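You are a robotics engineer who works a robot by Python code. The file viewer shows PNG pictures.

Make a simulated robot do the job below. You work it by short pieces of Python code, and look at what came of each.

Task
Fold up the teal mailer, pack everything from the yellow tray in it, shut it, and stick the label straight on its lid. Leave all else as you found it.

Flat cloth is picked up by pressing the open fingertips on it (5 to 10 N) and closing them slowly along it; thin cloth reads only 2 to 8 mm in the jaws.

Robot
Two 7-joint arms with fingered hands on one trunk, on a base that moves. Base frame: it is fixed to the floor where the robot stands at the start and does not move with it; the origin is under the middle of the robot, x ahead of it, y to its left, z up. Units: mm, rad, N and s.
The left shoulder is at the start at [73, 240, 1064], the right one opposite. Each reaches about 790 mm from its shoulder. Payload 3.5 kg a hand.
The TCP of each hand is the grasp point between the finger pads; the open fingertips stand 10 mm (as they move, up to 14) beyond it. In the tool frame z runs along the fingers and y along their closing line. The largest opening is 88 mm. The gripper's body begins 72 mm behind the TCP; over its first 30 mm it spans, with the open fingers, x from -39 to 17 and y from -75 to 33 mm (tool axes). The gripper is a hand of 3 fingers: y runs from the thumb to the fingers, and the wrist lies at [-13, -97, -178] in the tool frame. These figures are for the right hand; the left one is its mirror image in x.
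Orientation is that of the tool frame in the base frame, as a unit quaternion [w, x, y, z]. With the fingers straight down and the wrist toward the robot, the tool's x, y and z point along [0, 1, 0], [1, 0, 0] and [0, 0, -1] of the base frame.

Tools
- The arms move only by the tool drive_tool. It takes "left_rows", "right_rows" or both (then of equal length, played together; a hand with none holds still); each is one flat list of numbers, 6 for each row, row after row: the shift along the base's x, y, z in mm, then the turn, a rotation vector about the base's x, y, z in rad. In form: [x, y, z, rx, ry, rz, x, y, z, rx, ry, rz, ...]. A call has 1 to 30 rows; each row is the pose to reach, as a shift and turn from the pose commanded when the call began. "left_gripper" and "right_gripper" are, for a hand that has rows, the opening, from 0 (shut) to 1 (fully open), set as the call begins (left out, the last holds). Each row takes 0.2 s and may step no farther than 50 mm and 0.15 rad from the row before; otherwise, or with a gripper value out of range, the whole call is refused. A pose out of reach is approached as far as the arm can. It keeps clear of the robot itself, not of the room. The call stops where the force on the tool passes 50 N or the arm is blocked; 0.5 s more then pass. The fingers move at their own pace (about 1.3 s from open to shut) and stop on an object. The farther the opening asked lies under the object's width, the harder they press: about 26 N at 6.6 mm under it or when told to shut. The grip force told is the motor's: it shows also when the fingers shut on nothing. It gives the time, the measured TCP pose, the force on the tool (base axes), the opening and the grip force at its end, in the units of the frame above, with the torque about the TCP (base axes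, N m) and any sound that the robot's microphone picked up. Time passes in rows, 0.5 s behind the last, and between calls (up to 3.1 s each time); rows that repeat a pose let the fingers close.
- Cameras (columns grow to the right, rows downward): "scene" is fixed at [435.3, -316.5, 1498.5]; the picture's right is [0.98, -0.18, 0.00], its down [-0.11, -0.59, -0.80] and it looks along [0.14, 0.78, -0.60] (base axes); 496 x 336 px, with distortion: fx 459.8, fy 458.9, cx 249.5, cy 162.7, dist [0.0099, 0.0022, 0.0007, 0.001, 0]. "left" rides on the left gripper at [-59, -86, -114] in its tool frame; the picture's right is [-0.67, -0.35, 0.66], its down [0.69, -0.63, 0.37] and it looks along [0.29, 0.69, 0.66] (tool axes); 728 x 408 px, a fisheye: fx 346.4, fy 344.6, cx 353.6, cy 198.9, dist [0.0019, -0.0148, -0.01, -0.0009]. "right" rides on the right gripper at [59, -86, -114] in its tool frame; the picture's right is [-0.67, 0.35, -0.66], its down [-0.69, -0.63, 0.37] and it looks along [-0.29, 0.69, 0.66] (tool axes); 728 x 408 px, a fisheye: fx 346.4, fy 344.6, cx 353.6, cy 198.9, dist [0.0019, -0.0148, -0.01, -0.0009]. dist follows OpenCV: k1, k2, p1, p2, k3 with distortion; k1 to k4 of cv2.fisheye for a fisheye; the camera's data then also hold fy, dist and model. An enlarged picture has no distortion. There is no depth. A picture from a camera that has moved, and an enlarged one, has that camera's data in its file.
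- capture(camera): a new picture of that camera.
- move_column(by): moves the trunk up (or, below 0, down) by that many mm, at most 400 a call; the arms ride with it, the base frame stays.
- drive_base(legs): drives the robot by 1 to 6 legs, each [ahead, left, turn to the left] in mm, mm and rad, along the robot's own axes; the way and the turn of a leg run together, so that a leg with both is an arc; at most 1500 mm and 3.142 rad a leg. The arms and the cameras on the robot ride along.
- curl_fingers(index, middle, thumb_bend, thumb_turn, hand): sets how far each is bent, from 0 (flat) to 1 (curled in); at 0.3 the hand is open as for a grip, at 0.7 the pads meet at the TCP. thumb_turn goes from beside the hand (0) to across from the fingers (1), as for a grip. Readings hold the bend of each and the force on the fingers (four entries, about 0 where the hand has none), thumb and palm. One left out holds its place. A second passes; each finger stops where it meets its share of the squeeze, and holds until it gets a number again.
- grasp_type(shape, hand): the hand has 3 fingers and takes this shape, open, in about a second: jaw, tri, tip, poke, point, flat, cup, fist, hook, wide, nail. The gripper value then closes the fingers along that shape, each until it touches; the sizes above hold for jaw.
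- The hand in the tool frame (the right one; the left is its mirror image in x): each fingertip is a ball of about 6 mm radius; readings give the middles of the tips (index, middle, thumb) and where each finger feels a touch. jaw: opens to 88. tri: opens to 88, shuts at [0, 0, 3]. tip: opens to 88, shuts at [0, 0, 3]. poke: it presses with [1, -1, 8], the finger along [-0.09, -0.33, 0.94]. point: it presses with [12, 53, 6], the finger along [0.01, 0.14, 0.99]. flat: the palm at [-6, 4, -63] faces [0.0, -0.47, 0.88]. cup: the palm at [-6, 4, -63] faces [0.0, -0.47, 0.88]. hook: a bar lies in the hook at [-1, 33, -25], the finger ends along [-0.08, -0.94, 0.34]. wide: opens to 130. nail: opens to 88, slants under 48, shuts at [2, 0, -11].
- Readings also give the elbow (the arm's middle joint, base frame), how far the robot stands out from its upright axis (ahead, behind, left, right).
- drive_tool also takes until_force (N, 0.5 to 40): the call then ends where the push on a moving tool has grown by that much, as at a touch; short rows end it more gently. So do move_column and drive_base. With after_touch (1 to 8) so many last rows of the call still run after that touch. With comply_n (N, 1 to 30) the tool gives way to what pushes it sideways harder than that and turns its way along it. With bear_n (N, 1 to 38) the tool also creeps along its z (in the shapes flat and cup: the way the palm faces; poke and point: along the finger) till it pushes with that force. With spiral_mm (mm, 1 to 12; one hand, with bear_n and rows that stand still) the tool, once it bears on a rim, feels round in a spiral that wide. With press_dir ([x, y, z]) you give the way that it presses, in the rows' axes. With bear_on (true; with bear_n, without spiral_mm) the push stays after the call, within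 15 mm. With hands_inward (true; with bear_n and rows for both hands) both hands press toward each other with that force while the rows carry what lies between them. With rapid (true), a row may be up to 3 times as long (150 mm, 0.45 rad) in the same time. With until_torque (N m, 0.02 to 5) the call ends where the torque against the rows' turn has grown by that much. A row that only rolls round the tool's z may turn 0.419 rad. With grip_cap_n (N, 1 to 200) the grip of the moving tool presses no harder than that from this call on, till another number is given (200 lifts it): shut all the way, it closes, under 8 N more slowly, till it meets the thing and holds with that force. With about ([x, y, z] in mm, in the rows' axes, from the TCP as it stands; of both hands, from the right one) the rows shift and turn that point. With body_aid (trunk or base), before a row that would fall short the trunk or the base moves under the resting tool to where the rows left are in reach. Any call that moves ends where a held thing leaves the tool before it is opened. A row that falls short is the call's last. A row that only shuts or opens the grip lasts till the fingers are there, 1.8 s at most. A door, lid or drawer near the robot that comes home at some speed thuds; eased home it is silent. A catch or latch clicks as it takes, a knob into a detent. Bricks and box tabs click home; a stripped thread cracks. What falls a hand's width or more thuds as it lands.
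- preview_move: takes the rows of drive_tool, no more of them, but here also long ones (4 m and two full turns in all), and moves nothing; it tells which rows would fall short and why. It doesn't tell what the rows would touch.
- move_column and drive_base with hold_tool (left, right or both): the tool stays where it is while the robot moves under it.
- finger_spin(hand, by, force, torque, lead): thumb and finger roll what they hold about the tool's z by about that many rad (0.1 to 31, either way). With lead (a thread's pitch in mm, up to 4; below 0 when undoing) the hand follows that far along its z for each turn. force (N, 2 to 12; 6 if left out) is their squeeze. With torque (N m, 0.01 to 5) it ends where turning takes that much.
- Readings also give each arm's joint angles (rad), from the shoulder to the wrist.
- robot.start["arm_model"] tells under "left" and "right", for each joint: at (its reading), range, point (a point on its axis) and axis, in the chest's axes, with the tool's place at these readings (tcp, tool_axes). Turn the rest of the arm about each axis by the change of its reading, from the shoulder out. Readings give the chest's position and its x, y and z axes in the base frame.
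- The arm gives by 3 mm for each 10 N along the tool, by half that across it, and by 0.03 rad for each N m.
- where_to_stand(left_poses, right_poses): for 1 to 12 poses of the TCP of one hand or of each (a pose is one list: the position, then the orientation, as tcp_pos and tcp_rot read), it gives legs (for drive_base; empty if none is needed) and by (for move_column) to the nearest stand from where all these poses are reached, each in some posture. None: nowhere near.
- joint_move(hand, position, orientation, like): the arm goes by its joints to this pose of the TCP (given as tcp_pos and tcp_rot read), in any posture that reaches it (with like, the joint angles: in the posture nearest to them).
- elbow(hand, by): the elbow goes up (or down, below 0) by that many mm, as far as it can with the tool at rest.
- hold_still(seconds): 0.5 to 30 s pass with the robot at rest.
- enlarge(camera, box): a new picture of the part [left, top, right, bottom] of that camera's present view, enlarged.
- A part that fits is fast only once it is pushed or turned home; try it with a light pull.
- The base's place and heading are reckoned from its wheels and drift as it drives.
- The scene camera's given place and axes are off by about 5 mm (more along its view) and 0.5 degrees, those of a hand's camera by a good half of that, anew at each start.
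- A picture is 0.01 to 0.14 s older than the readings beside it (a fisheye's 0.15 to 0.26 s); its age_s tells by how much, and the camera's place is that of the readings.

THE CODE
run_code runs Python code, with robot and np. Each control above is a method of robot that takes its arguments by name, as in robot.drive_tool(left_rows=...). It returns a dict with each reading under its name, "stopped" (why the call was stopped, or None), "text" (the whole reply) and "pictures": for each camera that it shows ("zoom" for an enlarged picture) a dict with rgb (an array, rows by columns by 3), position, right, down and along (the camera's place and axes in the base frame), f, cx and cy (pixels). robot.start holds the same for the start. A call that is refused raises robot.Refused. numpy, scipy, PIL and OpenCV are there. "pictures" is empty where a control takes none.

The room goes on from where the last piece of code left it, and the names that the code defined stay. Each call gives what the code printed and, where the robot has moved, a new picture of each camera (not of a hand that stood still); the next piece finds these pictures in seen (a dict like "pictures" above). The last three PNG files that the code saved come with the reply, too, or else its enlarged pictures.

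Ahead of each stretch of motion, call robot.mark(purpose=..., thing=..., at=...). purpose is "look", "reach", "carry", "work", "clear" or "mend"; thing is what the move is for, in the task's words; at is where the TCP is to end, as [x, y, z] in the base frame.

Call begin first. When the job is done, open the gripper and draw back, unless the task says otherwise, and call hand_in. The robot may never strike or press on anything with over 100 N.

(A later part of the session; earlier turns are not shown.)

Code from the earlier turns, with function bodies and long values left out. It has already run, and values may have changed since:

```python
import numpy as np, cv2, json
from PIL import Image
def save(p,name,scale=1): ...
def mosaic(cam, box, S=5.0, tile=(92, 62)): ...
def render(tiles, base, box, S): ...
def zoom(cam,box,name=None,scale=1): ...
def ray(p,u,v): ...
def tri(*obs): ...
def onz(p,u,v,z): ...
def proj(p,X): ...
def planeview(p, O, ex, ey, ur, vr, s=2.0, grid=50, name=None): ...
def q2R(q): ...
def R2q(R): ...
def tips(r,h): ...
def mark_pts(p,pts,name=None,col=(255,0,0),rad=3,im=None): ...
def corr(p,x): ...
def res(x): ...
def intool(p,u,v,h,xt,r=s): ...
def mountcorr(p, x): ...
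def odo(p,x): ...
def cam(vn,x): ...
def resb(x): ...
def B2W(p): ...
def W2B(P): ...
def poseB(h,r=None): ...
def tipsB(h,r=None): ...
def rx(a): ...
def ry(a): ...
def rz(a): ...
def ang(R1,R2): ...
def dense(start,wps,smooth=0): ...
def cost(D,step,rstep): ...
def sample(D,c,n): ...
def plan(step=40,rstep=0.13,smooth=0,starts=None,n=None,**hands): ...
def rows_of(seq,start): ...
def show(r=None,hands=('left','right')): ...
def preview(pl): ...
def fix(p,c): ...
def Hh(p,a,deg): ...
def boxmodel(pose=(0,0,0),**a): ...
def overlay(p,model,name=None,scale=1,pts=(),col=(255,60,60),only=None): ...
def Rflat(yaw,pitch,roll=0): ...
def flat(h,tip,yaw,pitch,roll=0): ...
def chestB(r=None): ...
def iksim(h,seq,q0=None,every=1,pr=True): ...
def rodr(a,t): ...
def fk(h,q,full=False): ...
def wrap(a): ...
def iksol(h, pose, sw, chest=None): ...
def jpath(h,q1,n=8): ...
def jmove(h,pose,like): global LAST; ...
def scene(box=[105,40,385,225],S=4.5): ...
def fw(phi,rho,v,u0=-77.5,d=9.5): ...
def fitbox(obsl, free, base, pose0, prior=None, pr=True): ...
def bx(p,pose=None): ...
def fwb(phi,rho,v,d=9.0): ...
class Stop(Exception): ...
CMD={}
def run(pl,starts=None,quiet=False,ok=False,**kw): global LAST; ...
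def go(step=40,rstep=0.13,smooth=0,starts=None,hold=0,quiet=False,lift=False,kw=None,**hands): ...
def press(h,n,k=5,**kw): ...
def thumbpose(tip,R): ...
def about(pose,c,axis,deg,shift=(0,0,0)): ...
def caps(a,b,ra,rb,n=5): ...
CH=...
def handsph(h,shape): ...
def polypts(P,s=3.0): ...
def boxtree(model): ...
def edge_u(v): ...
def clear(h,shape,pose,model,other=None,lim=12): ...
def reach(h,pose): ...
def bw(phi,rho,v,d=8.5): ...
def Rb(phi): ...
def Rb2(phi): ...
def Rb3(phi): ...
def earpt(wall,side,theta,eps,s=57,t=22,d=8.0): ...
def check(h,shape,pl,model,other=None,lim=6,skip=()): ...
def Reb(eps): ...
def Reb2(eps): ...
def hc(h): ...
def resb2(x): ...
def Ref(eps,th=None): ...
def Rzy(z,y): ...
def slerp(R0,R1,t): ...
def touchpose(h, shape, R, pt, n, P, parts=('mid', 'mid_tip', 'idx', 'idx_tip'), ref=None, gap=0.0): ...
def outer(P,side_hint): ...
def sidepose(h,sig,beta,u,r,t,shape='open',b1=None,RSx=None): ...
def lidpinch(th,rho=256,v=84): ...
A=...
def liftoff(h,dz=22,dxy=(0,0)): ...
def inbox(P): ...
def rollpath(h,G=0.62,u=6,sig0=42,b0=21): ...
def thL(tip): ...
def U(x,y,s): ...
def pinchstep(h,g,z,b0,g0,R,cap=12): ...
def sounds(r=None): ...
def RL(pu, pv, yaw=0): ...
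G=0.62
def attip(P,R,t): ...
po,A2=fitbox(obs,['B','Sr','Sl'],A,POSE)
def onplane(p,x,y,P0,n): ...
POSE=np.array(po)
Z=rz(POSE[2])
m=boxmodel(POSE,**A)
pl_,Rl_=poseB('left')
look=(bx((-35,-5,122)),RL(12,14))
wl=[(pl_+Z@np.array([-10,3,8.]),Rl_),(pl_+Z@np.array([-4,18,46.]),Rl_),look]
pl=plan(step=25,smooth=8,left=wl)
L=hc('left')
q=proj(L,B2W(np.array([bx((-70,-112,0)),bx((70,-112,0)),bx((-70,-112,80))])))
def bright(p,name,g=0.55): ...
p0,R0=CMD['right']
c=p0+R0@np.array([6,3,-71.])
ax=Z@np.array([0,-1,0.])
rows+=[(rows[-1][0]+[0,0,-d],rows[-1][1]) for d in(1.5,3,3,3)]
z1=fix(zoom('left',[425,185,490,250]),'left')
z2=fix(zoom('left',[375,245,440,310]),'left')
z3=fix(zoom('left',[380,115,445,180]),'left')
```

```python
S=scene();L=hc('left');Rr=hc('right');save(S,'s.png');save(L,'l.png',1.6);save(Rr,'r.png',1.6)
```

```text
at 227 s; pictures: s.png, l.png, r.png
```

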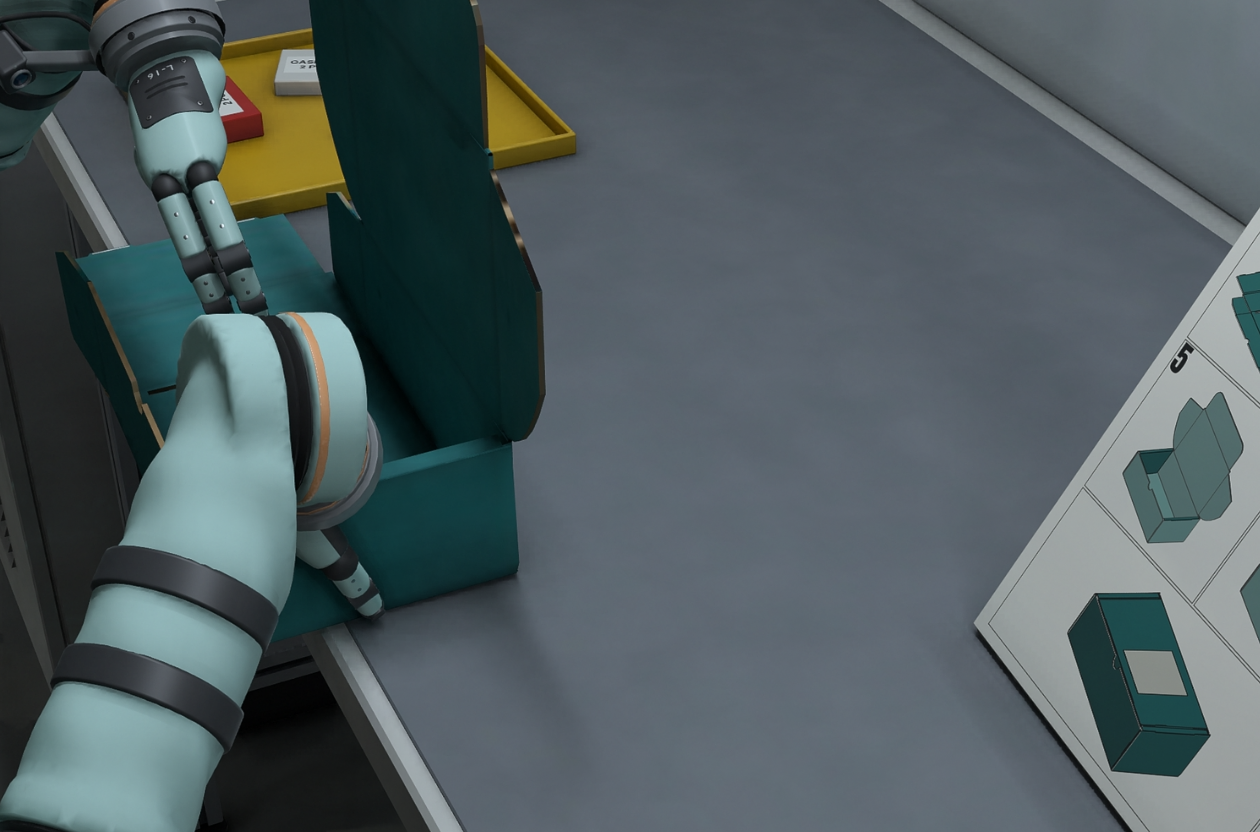

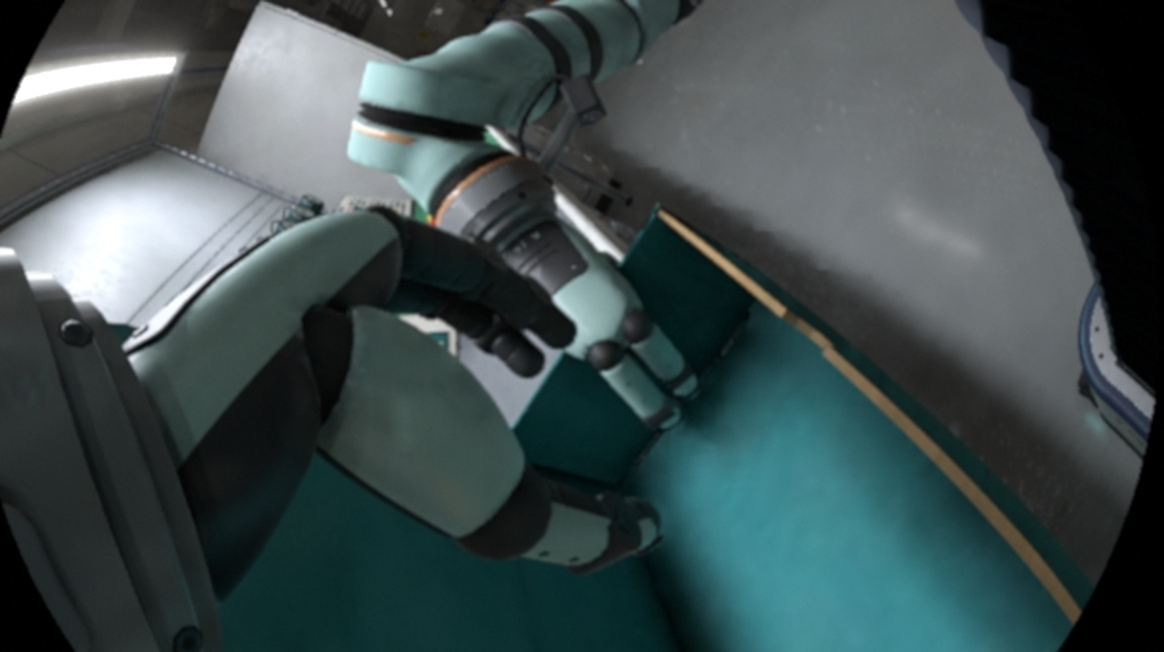

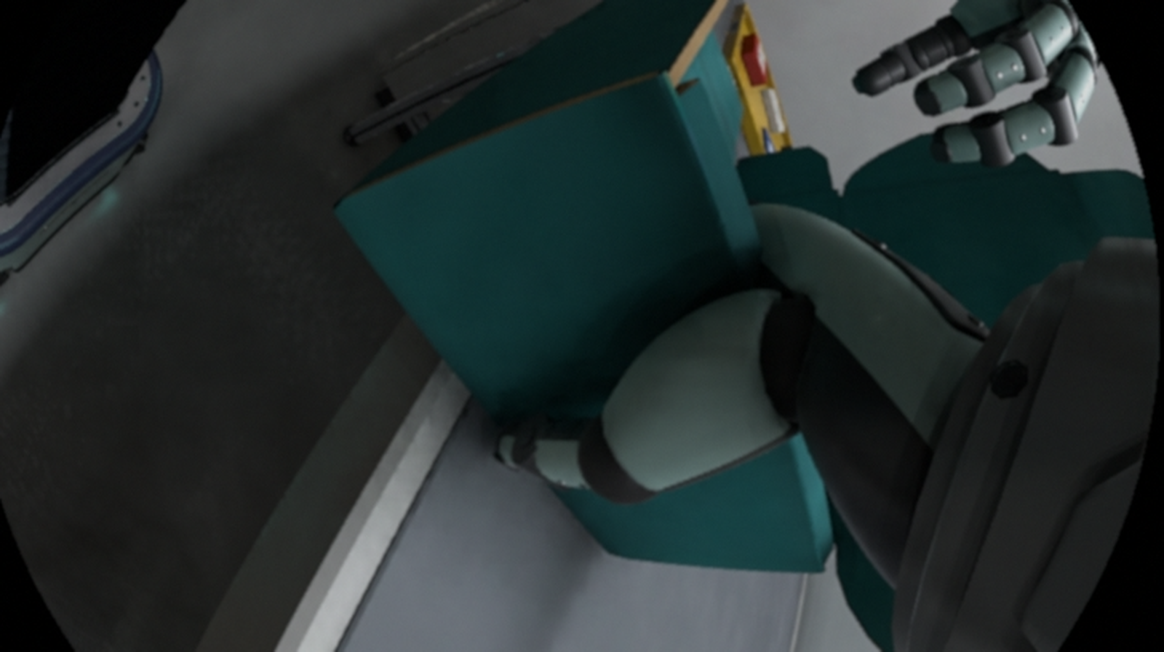

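```python
obs=[(S,'Sr',1,518,575),(S,'Sr',2,512,446),(S,'L',3,490,153),(S,'Il',3,76,258),(S,'Il',2,284,215),(S,'EFl',4,57,252),
     (Rr,'Sr',0,*U(335,208,1.6)),(Rr,'Sr',1,*U(610,553,1.6)),(Rr,'Sr',3,*U(667,73,1.6)),(L,'Sr',3,*U(657,203,1.6))]
A['edge']=-30;A['tilt']=0.0
po,A2=fitbox(obs,['B','Sr','tilt','F'],A,POSE)
m=boxmodel(po,**A2);overlay(S,m,'s.png')
```

```text
pose [-122.5  -11.8   -0.5] {'F': 81.1, 'B': 88.4, 'L': -0.1, 'EFr': 90.0, 'Dr': 3.3, 'Dl': -3.0, 'EBr': 90.0, 'EBl': -1.0, 'Sr': 88.1, 'Ir': 180.0, 'I1r': 70.0, 'Sl': 0.0, 'edge': -30.0, 'tilt': 1.4} res [ 1. -5. -1. -2.  1.  5. -3. 14.  7. 10.  4. 11.  6. -7.  2. -5. -2.  1.  1.  2.]
at 227 s; pictures: s.png
```

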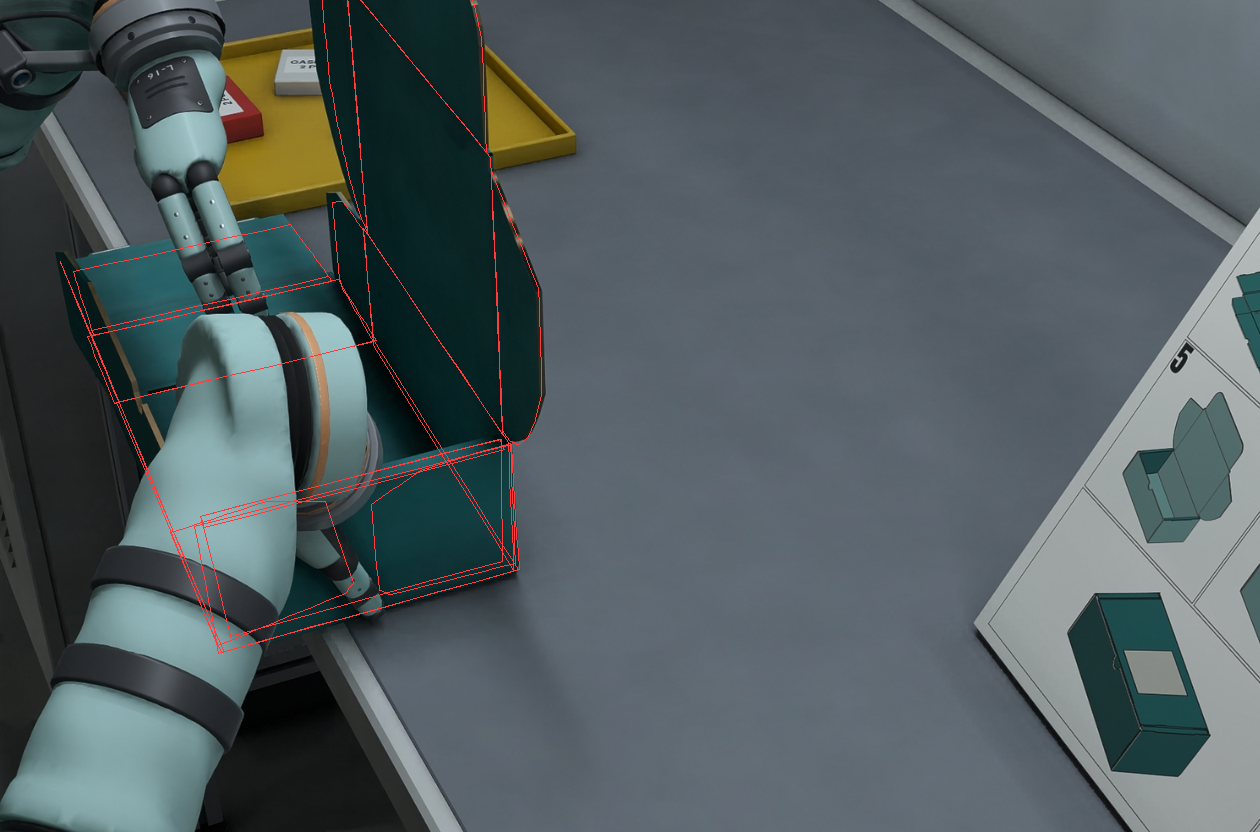

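```python
A.pop('tilt');A.pop('edge');A.update(F=90,B=88.5,Sr=90)
POSE=np.array([-121.5,-11.5,-1.2]);Z=rz(POSE[2])
pa,Ra=poseB('right')
R1=rz(-2)@Rzy((-0.03,-0.03,-1),(0,1,0))
p1=pa+np.array([0,0,3.5])
print(clear('right',0.1,(p1,R1),boxmodel(POSE,**A),(G,poseB('left')),12))
pl=plan(step=10,rstep=0.08,starts={'right':CMD['right']},right=[(pa+[0,0,1],slerp(Ra,R1,0.15)),(p1,R1)])
robot.mark(purpose='work',thing='right inner wall of the teal mailer',at=B2W(p1-[0,0,3]).tolist())
r=run(pl,starts={'right':CMD['right']},grip_cap_n=5,right_gripper=0.0,ok=True);print(sounds())
if not r['stopped']:
    r=go(step=2.5,hold=2,starts={'right':CMD['right']},kw=dict(until_force=30),right=[(p1-[0,0,12.5],R1)]);print(sounds())
z1=fix(zoom('left',[425,185,490,250]),'left');bright(z1,'z1.png')
z2=fix(zoom('left',[375,245,440,310]),'left');bright(z2,'z2.png')
S=scene();save(S,'s.png')
```

```text
['mid_tip-Ir 4', 'mid_tip-table 9', 'mid-base 9', 'idx_tip-Ir 5', 'idx_tip-table 10', 'idx-Ir 7', 'th_tip-Sr -0', 'th_tip-table 10', 'th-Sr 5', 'palm-Ir 3', 'wrist-Dr 11']
t 228.2 stopped None []
right tcp [-125.3 -127.6   14.4] y [ 0.03  1.   -0.04] z [-0.03 -0.04 -1.  ] F [-0.2 -0.1  0.4] w 7.3 ff [2.2, 1.7, 0.1, 0.0, 3.8, 0.1]
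   tips [[-129.2, -120.0, 11.2], [-116.0, -120.6, 11.2], [-126.6, -138.6, 13.1]] q [0.71, 0.689, -0.45, 1.845, 1.923, -1.824, -0.101] elbow [-323. -394.  108.]
  >> ['right_touch: [[4.6, 3.5, 2.5], [-9.4, 3.4, 2.5], [1.3, -7.2, 1.9]]', "right joints allow a turn about the tool's z of: [2.094, -2.793]"]
[]
t 229.7 stopped None [('left_mean force', [0.17, -0.28, -0.29]), ('right_mean force', [1.31, 0.18, 17.05])]
right tcp [-123.7 -126.2    9. ] y [ 0.03  1.   -0.03] z [-0.03 -0.03 -1.  ] F [ 1.3 -0.5 17.7] w 8.7 ff [11.1, 4.0, 0.1, 0.0, 6.2, 1.0]
   tips [[-126.7, -119.9, 6.4], [-114.6, -119.7, 6.3], [-124.6, -138.0, 7.0]] q [0.7, 0.681, -0.449, 1.831, 1.908, -1.81, -0.124] elbow [-322. -392.  104.]
  >> ['left_mean force: [0.17, -0.28, -0.29]', 'right_mean force: [1.31, 0.18, 17.05]', 'right_touch: [[6.4, 5.0, 8.0], [-8.6, 3.5, 6.4], [-0.5, -7.9, 2.2]]', "right joints allow a turn about the tool's z of: [1.92, -2.618]"]
[]
at 230 s; pictures: scene, right, z1.png, z2.png, s.png
```

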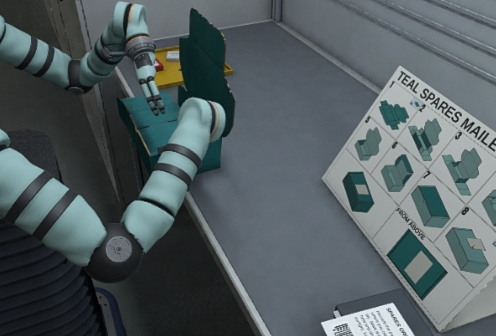

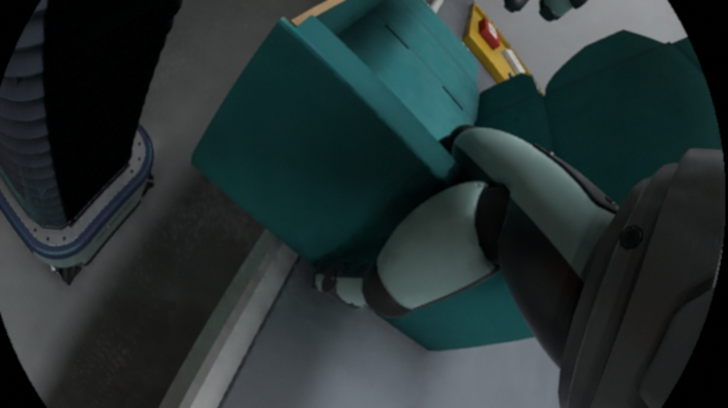

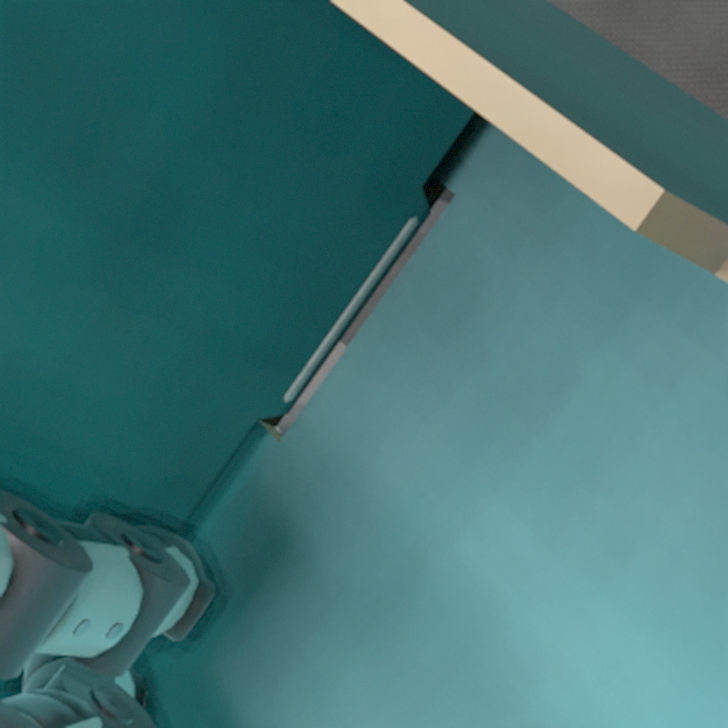

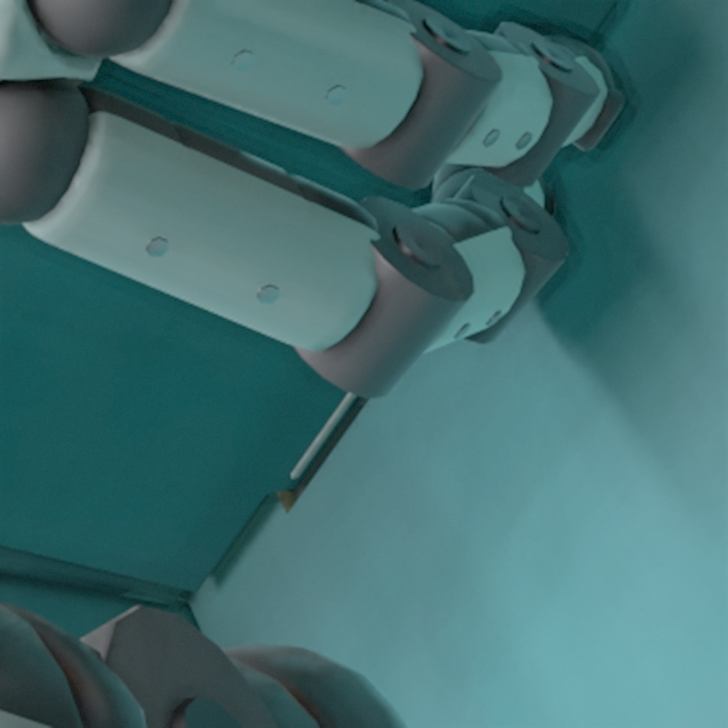

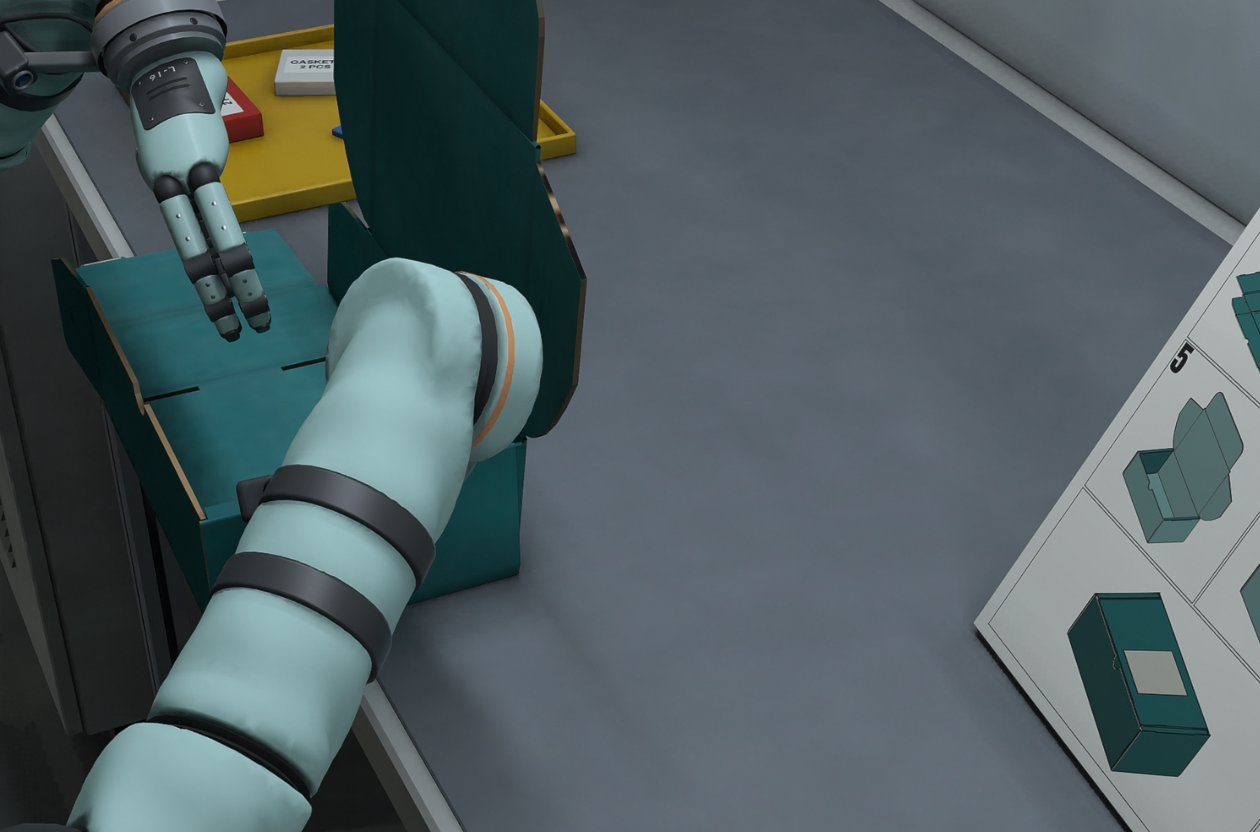

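```python
L=hc('left');Rr=hc('right');z3=fix(zoom('left',[380,115,445,180]),'left');bright(z3,'z3.png')
obs=[(S,'Sr',1,520,574),(S,'L',3,538,144),(S,'Il',3,76,266),(S,'Il',2,274,229),(S,'EFl',4,54,259),(S,'F',3,203,519),(S,'B',3,526,440),
     (Rr,'Sr',0,192,161),(Rr,'Sr',1,430,350),(Rr,'Sr',3,285,17)]
po,A2=fitbox(obs,['B','Sr','F','EFl'],A,POSE)
POSE=np.array(po);A.update(A2);Z=rz(POSE[2]);m=boxmodel(POSE,**A)
print('right tips',inbox(tipsB('right')).round(1))
HS0=handsph('left',0.0);tm0=(HS0['mid_tip'][0][0]+HS0['idx_tip'][0][0])/2;print(tm0)
for pu,pv,u in((10,35,-42),(15,40,-42),(10,40,-46),(5,45,-46)):
    R=RL(pu,pv);P=attip(bx((u,-115,87.5)),R,tm0)
    print(pu,pv,u,reach('left',P),clear('left',0.0,P,m,(0.1,poseB('right')),6))
overlay(L,m,'l.png',1.6,only=['Ir','F','Sr'],pts=[bx((-42,-114,81.5))])
```

```text
pose [-123.3  -11.8    0.4] {'F': 89.5, 'B': 84.0, 'L': -0.1, 'EFr': 90.0, 'Dr': 3.3, 'Dl': -3.0, 'EBr': 90.0, 'EBl': -1.0, 'Sr': 89.6, 'Ir': 180.0, 'I1r': 70.0, 'Sl': 0.0, 'EFl': -15.5} res [  0.  -2.   2.  11. -10.   7.   9.  -0.   1.   4.   0.   0.  -1.   2.   4.  -6.  -1.  -4.   2.   3.]
right tips [[  -4.1 -108.     6.4]
 [   8.  -107.9    6.3]
 [  -2.  -126.1    7. ]]
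[2. 6. 3.]
10 35 -42 406 ['mid_tip-Ir 2', 'mid_tip-other th 21', 'mid_tip-other palm 13', 'mid-other th 20', 'mid-other palm 14', 'mid-other flange 21', 'idx_tip-Ir 0', 'th_tip-Rr 3', 'th_tip-other palm 21', 'th-other palm 20']
15 40 -42 404 ['mid_tip-Ir 3', 'mid_tip-other palm 13', 'mid-other palm 15', 'idx_tip-Ir -0', 'th_tip-Rr 2', 'th_tip-other palm 20', 'th-other idx 20', 'th-other palm 19']
10 40 -46 407 ['mid_tip-Ir 2', 'mid_tip-other palm 17', 'mid-other palm 18', 'idx_tip-Ir 0', 'th_tip-Rr 2']
5 45 -46 417 ['mid_tip-Ir 2', 'mid_tip-other palm 17', 'mid-other palm 17', 'idx_tip-Ir 1', 'th_tip-Rr 1']
at 230 s; pictures: z3.png, l.png
```

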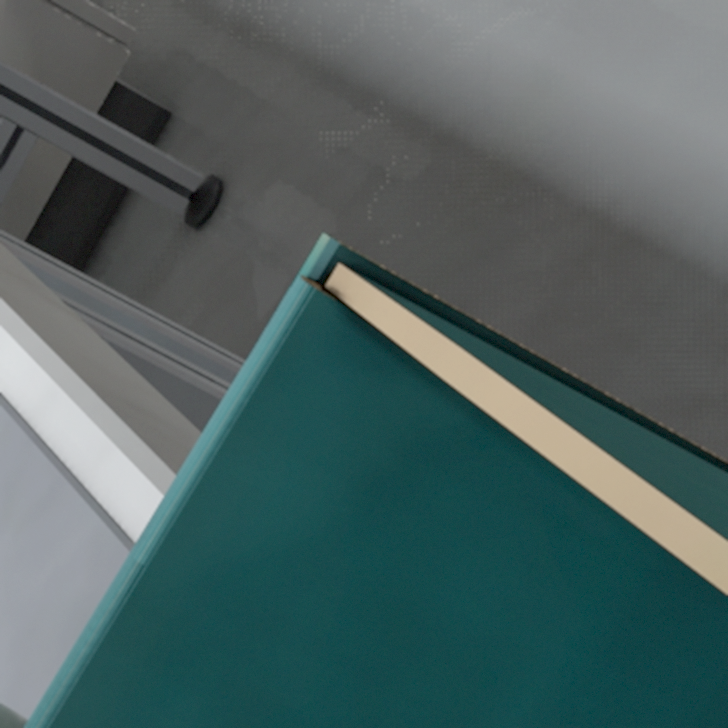

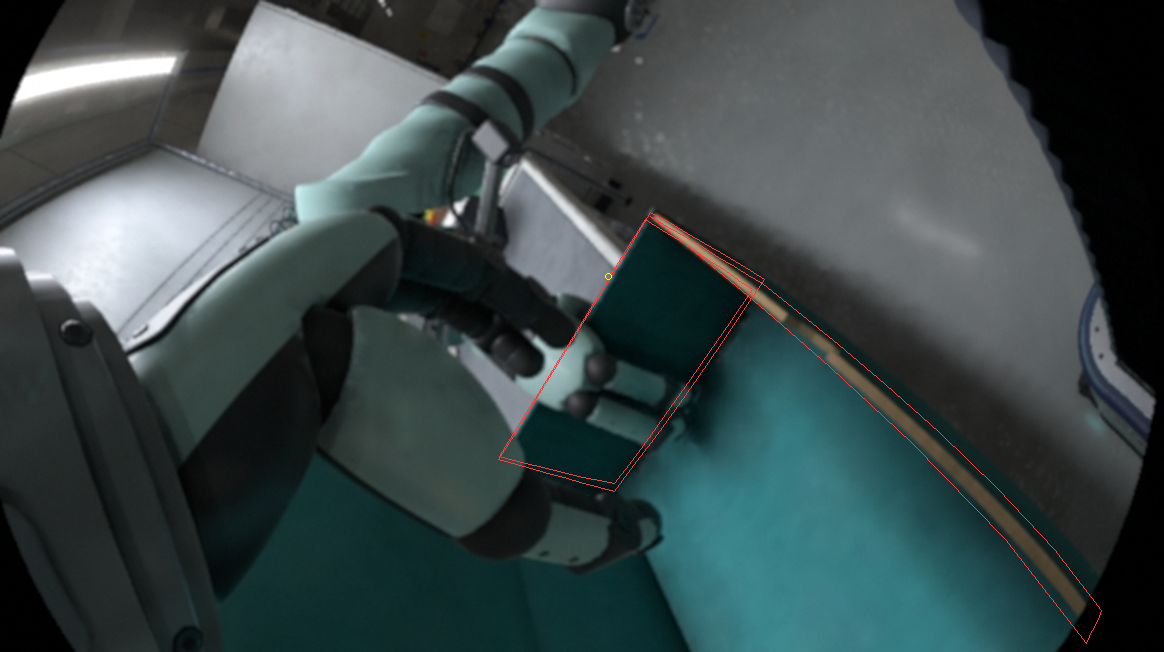

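```python
R=RL(3,24);P=attip(bx((-39,-116,87.5)),R,tm0)
print(clear('left',0.0,P,m,(0.1,poseB('right')),3))
above=(P[0]+[0,0,6],R)
wl=[(P[0]+Z@np.array([-4,30,34.]),R),above]
pl=plan(step=16,smooth=10,left=wl);check('left',0.3,pl['left'][:5],m,(0.1,poseB('right')),lim=2)
robot.mark(purpose='reach',thing='top of the right inner wall',at=B2W(P[0]).tolist())
r=run(pl,left_gripper=0.0,grip_cap_n=26);print(inbox(tipsB('left')).round(1))
robot.mark(purpose='work',thing='top of the right inner wall',at=B2W(P[0]-[0,0,3]).tolist())
r=go(step=3,hold=1,starts={'left':CMD['left']},kw=dict(until_force=32),left=[(P[0]-[0,0,17],R)]);print(sounds(),inbox(tipsB('left')).round(1))
show(hands=['right'])
L=hc('left');S=scene();save(S,'s.png');save(L,'l.png',1.6)
```

```text
['mid_tip-Ir 1', 'mid_tip-other th 18', 'mid_tip-other palm 10', 'mid-other th 15', 'mid-other palm 9', 'mid-other flange 10', 'idx_tip-Ir 1', 'th-other palm 18']
t 231.8 stopped None []
left tcp [-162.4 -121.1   93.3] y [-0.02 -0.92  0.4 ] z [ 0.05 -0.4  -0.92] F [-0.4  0.3 -0.7] w 6.2 ff [0.1, 0.1, 0.1, 0.1, 0.0, 0.1]
   tips [[-167.3, -129.6, 93.9], [-153.5, -129.1, 91.4], [-161.5, -111.7, 85.2]] q [0.864, 0.227, -0.625, 1.829, 1.524, -1.374, -0.047] elbow [-282.  257.   82.]
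  >> ['right_touch: [[5.6, 4.8, 6.7], [-8.5, 4.8, 5.8], [-0.2, -8.0, 1.5]]', "left joints allow a turn about the tool's z of: [4.014, -1.222]"]
[[ -44.7 -117.4   93.9]
 [ -30.9 -117.    91.4]
 [ -38.9  -99.6   85.2]]
t 233.8 stopped None [('heard', 'click, click')]
left tcp [-166.  -120.5   84.6] y [-0.02 -0.91  0.42] z [ 0.05 -0.42 -0.91] F [-1.7  4.5 29.7] w 0.4 ff [40.7, 0.0, 0.1, 0.0, 0.1, 0.0]
   tips [[-170.2, -125.0, 82.6], [-156.8, -120.7, 81.7], [-165.9, -120.0, 81.5]] q [0.829, 0.227, -0.627, 1.82, 1.52, -1.34, -0.098] elbow [-293.  260.   75.]
  >> ['left_touch: [[-6.6, 4.9, 8.0], -, -]', 'right_touch: [[2.0, 4.1, 7.2], [-11.8, 2.1, 6.4], [0.3, -8.3, 2.3]]', "left joints allow a turn about the tool's z of: [4.014, -1.222]", 'heard: click, click']
['heard: click, click'] [[ -47.6 -112.9   82.6]
 [ -34.1 -108.7   81.7]
 [ -43.2 -107.9   81.5]]
t 233.8 stopped None [('heard', 'click, click')]
right tcp [-124.4 -125.5    9.9] y [ 0.03  1.   -0.03] z [-0.02 -0.03 -1.  ] F [ 2.2 -2.  17.7] w 8.7 ff [10.5, 8.7, 0.0, 0.0, 7.6, 0.1]
   tips [[-129.0, -120.8, 7.7], [-115.1, -120.5, 8.0], [-124.8, -138.6, 7.5]] q [0.702, 0.677, -0.449, 1.822, 1.906, -1.81, -0.133] elbow [-322. -389.  102.]
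  >> ['left_touch: [[-6.6, 4.9, 8.0], -, -]', 'right_touch: [[2.0, 4.1, 7.2], [-11.8, 2.1, 6.4], [0.3, -8.3, 2.3]]', "left joints allow a turn about the tool's z of: [4.014, -1.222]", 'heard: click, click']
at 235 s; pictures: scene, left, s.png, l.png
```

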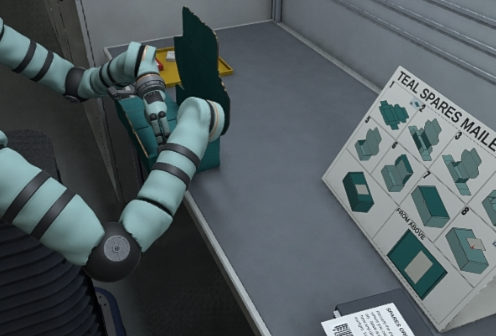

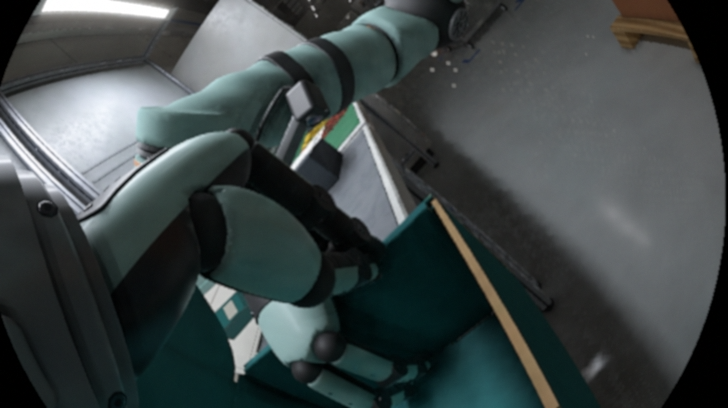

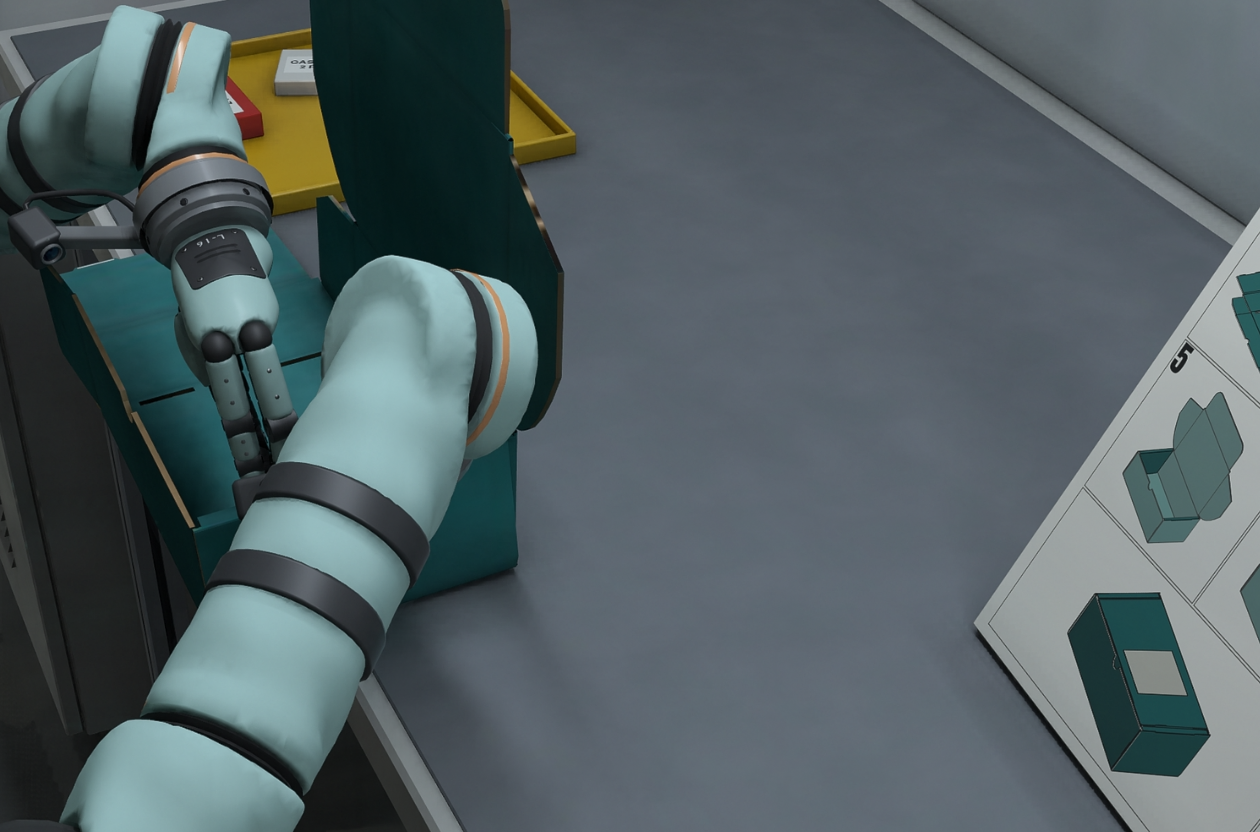

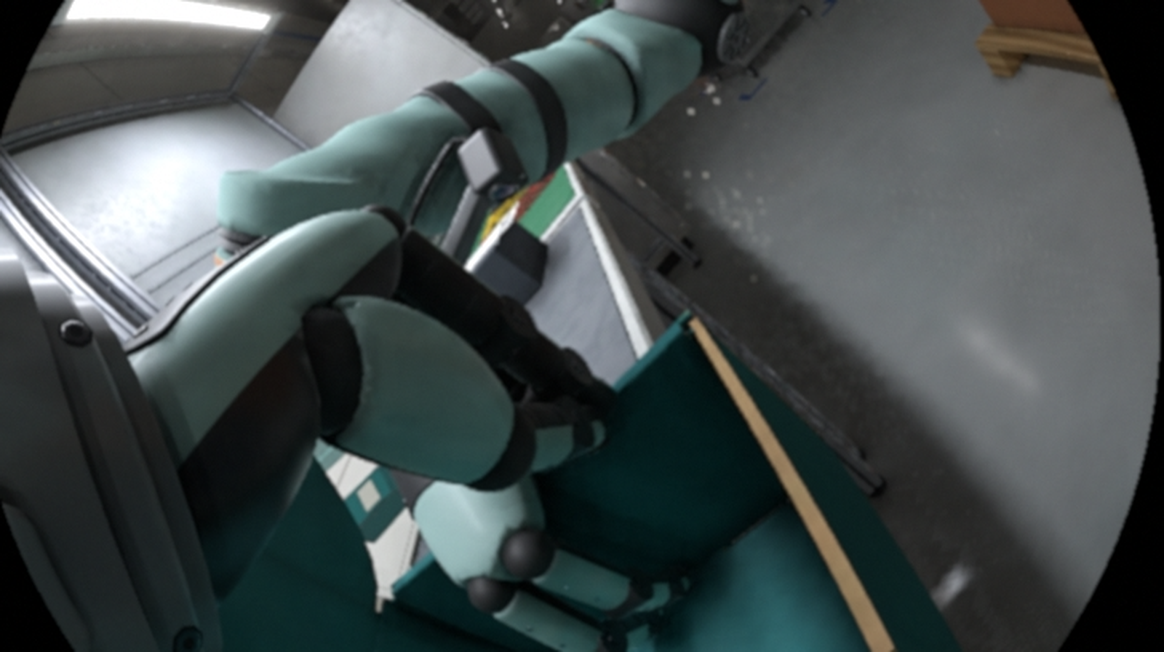

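```python
def isposes(x):
    return isinstance(x,list) and len(x)>0 and isinstance(x[0],tuple) and len(x[0])==2 and getattr(x[0][1],'shape',None)==(3,3)
for k,v in list(globals().items()):
    if isposes(v) and len(v)<16:
        print(k,len(v),[(p[0].round(0).tolist(),p[1][:,2].round(1).tolist()) for p in (v[0],v[-1])])
print({k:np.array(v).tolist() for k,v in CH['open'].items()});print({k:np.array(v).tolist() for k,v in CH['shut'].items()})
```

```text
seq 14 [([-23.0, -14.0, 9.0], [-0.1, 0.0, -1.0]), ([-151.0, -29.0, 9.0], [-0.1, 0.0, -1.0])]
wps 6 [([-90.0, -96.0, 19.0], [0.1, 0.1, -1.0]), ([-149.0, -87.0, -6.0], [0.3, 0.4, -0.9])]
wl 2 [([-168.0, -91.0, 122.0], [0.1, -0.4, -0.9]), ([-164.0, -121.0, 94.0], [0.1, -0.4, -0.9])]
w1 10 [([-241.0, -139.0, 39.0], [-0.8, 0.5, -0.4]), ([-326.0, -119.0, 53.0], [-0.3, 0.9, -0.3])]
w2 1 [([-309.0, -113.0, 54.0], [-0.3, 0.9, -0.3]), ([-309.0, -113.0, 54.0], [-0.3, 0.9, -0.3])]
w3 2 [([-325.0, -129.0, 53.0], [-0.3, 0.9, -0.3]), ([-348.0, -196.0, 40.0], [-0.5, 0.9, -0.2])]
W1 11 [([-243.0, -254.0, -17.0], [0.2, 1.0, 0.0]), ([-155.0, -111.0, 91.0], [-0.1, 0.5, -0.9])]
w0 3 [([-294.0, -254.0, -19.0], [0.2, 1.0, 0.0]), ([-246.0, -254.0, -25.0], [0.2, 1.0, 0.0])]
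w 3 [([-167.0, -138.0, 120.0], [-0.1, 0.7, -0.7]), ([-158.0, -115.0, 101.0], [-0.1, 0.5, -0.8])]
back 6 [([-164.0, -127.0, 115.0], [-0.1, 0.6, -0.8]), ([-188.0, -253.0, 49.0], [0.2, 1.0, 0.0])]
arc 5 [([-14.0, 66.0, 252.0], [-0.1, -1.0, -0.2]), ([-42.0, 68.0, 254.0], [-0.1, -1.0, -0.2])]
W2 10 [([-168.0, -230.0, 96.0], [-0.0, 1.0, -0.2]), ([-132.0, -109.0, 57.0], [0.2, -0.0, -1.0])]
rowsL 7 [([-225.0, -61.0, 64.0], [0.3, -0.2, -1.0]), ([-221.0, -61.0, 64.0], [0.3, -0.2, -1.0])]
rowsR 15 [([-132.0, -106.0, 52.0], [0.2, -0.0, -1.0]), ([-132.0, -106.0, 52.0], [0.2, -0.0, -1.0])]
rows 8 [([-133.0, -126.0, 4.0], [0.2, -0.0, -1.0]), ([-123.0, -127.0, 6.0], [0.4, -0.0, -0.9])]
{'mid': [[-9.0, 50.0, 3.0], [-10.0, 55.0, -13.0], [-11.5, 53.5, -39.0], [-14.0, 26.0, -68.0]], 'idx': [[5, 49, 2], [6, 44, -12], [7, 37, -32], [9, 25, -67]], 'th': [[0, -50, 1], [0, -45, -17], [0, -36, -41], [2, -27, -76]]}
{'mid': [[-9.0, 6.0, 3.0], [-10.0, 21.0, -6.0], [-11.5, 34.0, -28.0], [-14.0, 26.0, -68.0]], 'idx': [[5, 6, 3], [6, 13, -10], [7, 22, -30], [9, 25, -67]], 'th': [[0, -7, 3], [0, -20, -13], [0, -24, -40], [2, -27, -76]]}
at 235 s; pictures: none, as the robot has not moved
```

```python
A.update(B=87,F=89.5,EFl=-5,EBl=-2,I1r=90,Sr=90,Dl=0)
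G=0.55
def earpose(wall,eps,R,s=52,t=50,gap=0.0):
    a=dict(A);a['E'+wall+'l']=eps;mm=boxmodel(POSE,**a);P=mm['E'+wall+'l']
    pt=earpt(wall,'l',A[wall],eps,s,t,1.5);n=earpt(wall,'l',A[wall],eps,s,t,2.5)-pt
    return touchpose('left',G,R,pt,n,P+n*(3 if np.dot(np.mean(P,0)-pt,n)<-2 else 0),gap=gap),mm
RH=rz(POSE[2])@Rzy((0.05,0.25,-1),(0,1,0));HSr=handsph('right',0.0);tr0=(HSr['mid_tip'][0][0]+HSr['idx_tip'][0][0])/2
holdR=attip(bx((15,-14,8)),RH,tr0)
EF=[];EB=[]
for eps,pu,pv in((-5,10,18),(20,10,18),(45,8,18),(70,6,18),(95,3,18),(120,0,18),(143,0,18)):
    po,mm=earpose('F',eps,RL(pu,pv),gap=(10 if eps<0 else 0));EF.append(po)
    print('F',eps,inbox(po[0]).round(0),reach('left',po),[c for c in clear('left',G,po,mm,(0.0,holdR),9) if not('EFl' in c and c[:3] in('mid','idx'))])
A['EFl']=80
for eps,pu,pv in((-2,6,32),(20,8,32),(45,12,32),(70,14,30),(95,16,27),(120,20,24),(143,24,22)):
    po,mm=earpose('B',eps,RL(pu,pv),t=48,gap=(10 if eps<0 else 0));EB.append(po)
    print('B',eps,inbox(po[0]).round(0),reach('left',po),[c for c in clear('left',G,po,mm,(0.0,holdR),9) if not('EBl' in c and c[:3] in('mid','idx'))])
A['EFl']=-5
print(clear('right',0.0,holdR,boxmodel(POSE,**A),None,15),reach('right',holdR))
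```

```text
F -5 [-107.  197.   41.] 310 []
F 20 [-75. 201.  42.] 340 []
F 45 [-53. 196.  42.] 363 []
F 70 [-35. 180.  42.] 381 []
F 95 [-26. 156.  42.] 393 []
F 120 [-29. 130.  42.] 395 []
F 143 [-38. 113.  42.] 386 []
B -2 [110. 196.  31.] 545 []
B 20 [ 76. 199.  33.] 509 ['th_tip-Il 9']
B 45 [ 51. 190.  35.] 477 []
B 70 [ 35. 172.  36.] 450 []
B 95 [ 27. 153.  38.] 429 []
B 120 [ 29. 132.  40.] 414 []
B 143 [ 39. 113.  41.] 411 []
['mid_tip-base 1', 'mid_tip-table 5', 'mid-base 7', 'mid-table 11', 'idx_tip-base 1', 'idx_tip-table 5', 'idx-base 8', 'idx-table 12', 'th_tip-base -3', 'th_tip-table 1', 'th-base 3', 'th-table 7', 'flange-Sr -1', 'wrist-Dr 6', 'cam-Sr 8'] 441
at 235 s; pictures: none, as the robot has not moved
```

```python
RH=rz(POSE[2])@Rzy((0.12,0.0,-1),(0,1,0));holdR=attip(bx((15,-16,7)),RH,tr0)
m=boxmodel(POSE,**A)
print(clear('right',0.0,holdR,m,None,15))
pl_,Rl_=poseB('left');pr_,Rr_=poseB('right')
robot.mark(purpose='clear',thing='right inner wall of the teal mailer',at=B2W(pl_+[0,25,25]).tolist())
r=go(step=14,lift=True,quiet=True,starts={'left':CMD['left']},left=[(pl_+[0,2,12],Rl_),(pl_+[-4,25,26],Rl_)])
show()
pl_,Rl_=poseB('left');pr_,Rr_=poseB('right')
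startF=(EF[0][0]+Z@np.array([-8,0,0.]),EF[0][1])
wl=[(bx((-85,30,115)),RL(8,20)),(bx((-125,160,100)),startF[1]),startF]
wr=[(pr_+[0,0,50],Rr_),(pr_+[0,1,88],slerp(Rr_,RH,0.3)),(bx((12,-45,92)),RH),(holdR[0]+[0,0,45],RH)]
pl=plan(step=24,smooth=12,starts={'right':CMD['right']},left=wl,right=wr)
print(len(pl['left']))
for i,(a,b) in enumerate(zip(pl['left'],pl['right'])):
    c1=clear('left',G,a,m,(0.28,b),6);c2=clear('right',0.28,b,m,None,3)
    if c1 or c2: print(i,c1,c2)
```

```text
['mid_tip-base 1', 'mid_tip-table 5', 'mid-base 5', 'mid-table 9', 'idx_tip-base -0', 'idx_tip-table 4', 'idx-base 6', 'idx-table 10', 'th_tip-base -1', 'th_tip-table 3', 'th-base 7', 'th-table 10']
t 236.7 stopped None []
left tcp [-169.1  -95.2  111.8] y [-0.03 -0.91  0.41] z [ 0.04 -0.41 -0.91] F [-0.1  0.5  0.7] w 0.4 ff [0.0, 0.1, 0.1, 0.0, 0.1, 0.0]
   tips [[-175.1, -98.4, 110.0], [-159.6, -96.0, 111.0], [-167.8, -94.8, 110.0]] q [0.85, 0.297, -0.586, 1.92, 1.595, -1.403, -0.014] elbow [-287.  279.   83.]
right tcp [-124.9 -126.2    9.6] y [ 0.03  1.   -0.03] z [-0.03 -0.03 -1.  ] F [ 0.3  1.4 16.5] w 8.5 ff [14.0, 5.3, 0.0, 0.1, 5.6, 0.0]
   tips [[-129.6, -121.5, 7.5], [-116.6, -118.9, 6.3], [-125.7, -140.2, 8.0]] q [0.702, 0.679, -0.449, 1.829, 1.909, -1.81, -0.124] elbow [-322. -391.  103.]
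  >> ['right_touch: [[6.4, 5.0, 6.5], [-8.9, 3.6, 7.1], [0.5, -7.9, 2.3]]', "left joints allow a turn about the tool's z of: [4.189, -1.396]"]
14
at 237 s; pictures: scene, left
```

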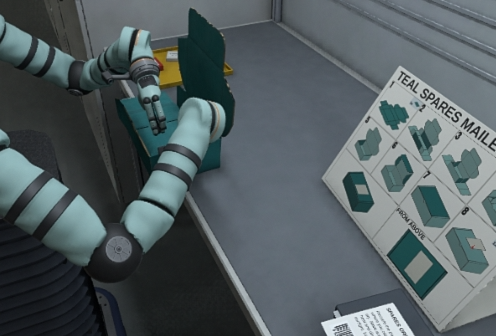

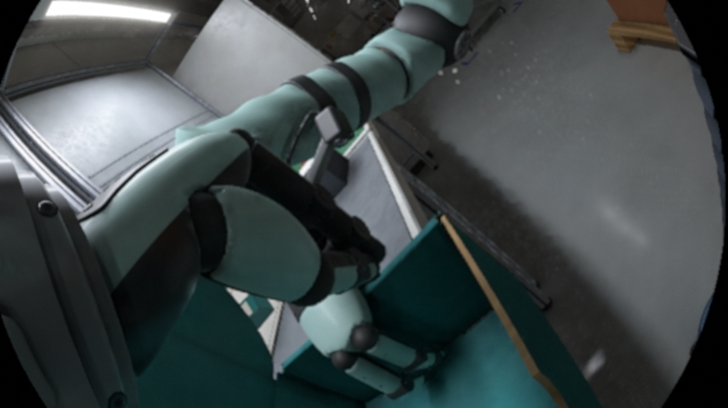

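```python
robot.mark(purpose='reach',thing='left front ear of the teal mailer',at=B2W(startF[0]).tolist())
r=run({'right':[(pr_+[0,0,1.0],Rr_)],'left':[pl['left'][0]]},starts={'right':CMD['right']},quiet=True,ok=True)
wr=[(pr_+[0,0,50],Rr_),(pr_+[0,1,88],slerp(Rr_,RH,0.3)),(bx((12,-45,92)),RH),(holdR[0]+[0,0,45],RH)]
pl=plan(step=24,smooth=12,left=wl,right=wr)
pl['right']=[poseB('right')]+pl['right'];pl['left']=pl['left']+[pl['left'][-1]]
r=run(pl,left_gripper=G,right_gripper=0.3,grip_cap_n=20);print(sounds())
S=scene();L=hc('left');Rr=hc('right');overlay(S,m,'s.png');overlay(L,m,'l.png',1.6);overlay(Rr,m,'r.png',1.6)
```

```text
t 242.2 stopped None []
left tcp [-239.3  184.6   41.4] y [-0.05 -0.95  0.3 ] z [ 0.17 -0.3  -0.94] F [0.9 0.8 0.3] w 47.5 ff [0.1, 0.0, 0.1, 0.0, 0.0, 0.0]
   tips [[-246.4, 154.2, 45.7], [-231.0, 156.1, 48.5], [-238.0, 213.3, 30.9]] q [0.103, 0.859, -0.035, 2.297, 2.072, -1.51, -0.555] elbow [-486.  470.   89.]
right tcp [-111.8  -33.3   53.7] y [-0.01  1.   -0.  ] z [ 0.12  0.   -0.99] F [-0.4  0.4  0.2] w 27.6 ff [0.0, 0.0, 0.0, 0.0, 0.0, 0.0]
   tips [[-116.2, -14.1, 49.7], [-101.8, -14.6, 51.6], [-111.3, -53.5, 50.6]] q [0.862, 0.518, -0.538, 1.862, 1.735, -1.77, -0.016] elbow [-282. -335.  111.]
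  >> ["left joints allow a turn about the tool's z of: [3.142, -0.698]", "right joints allow a turn about the tool's z of: [2.094, -4.189]"]
[]
at 242 s; pictures: scene, right, left, s.png, l.png, r.png
```

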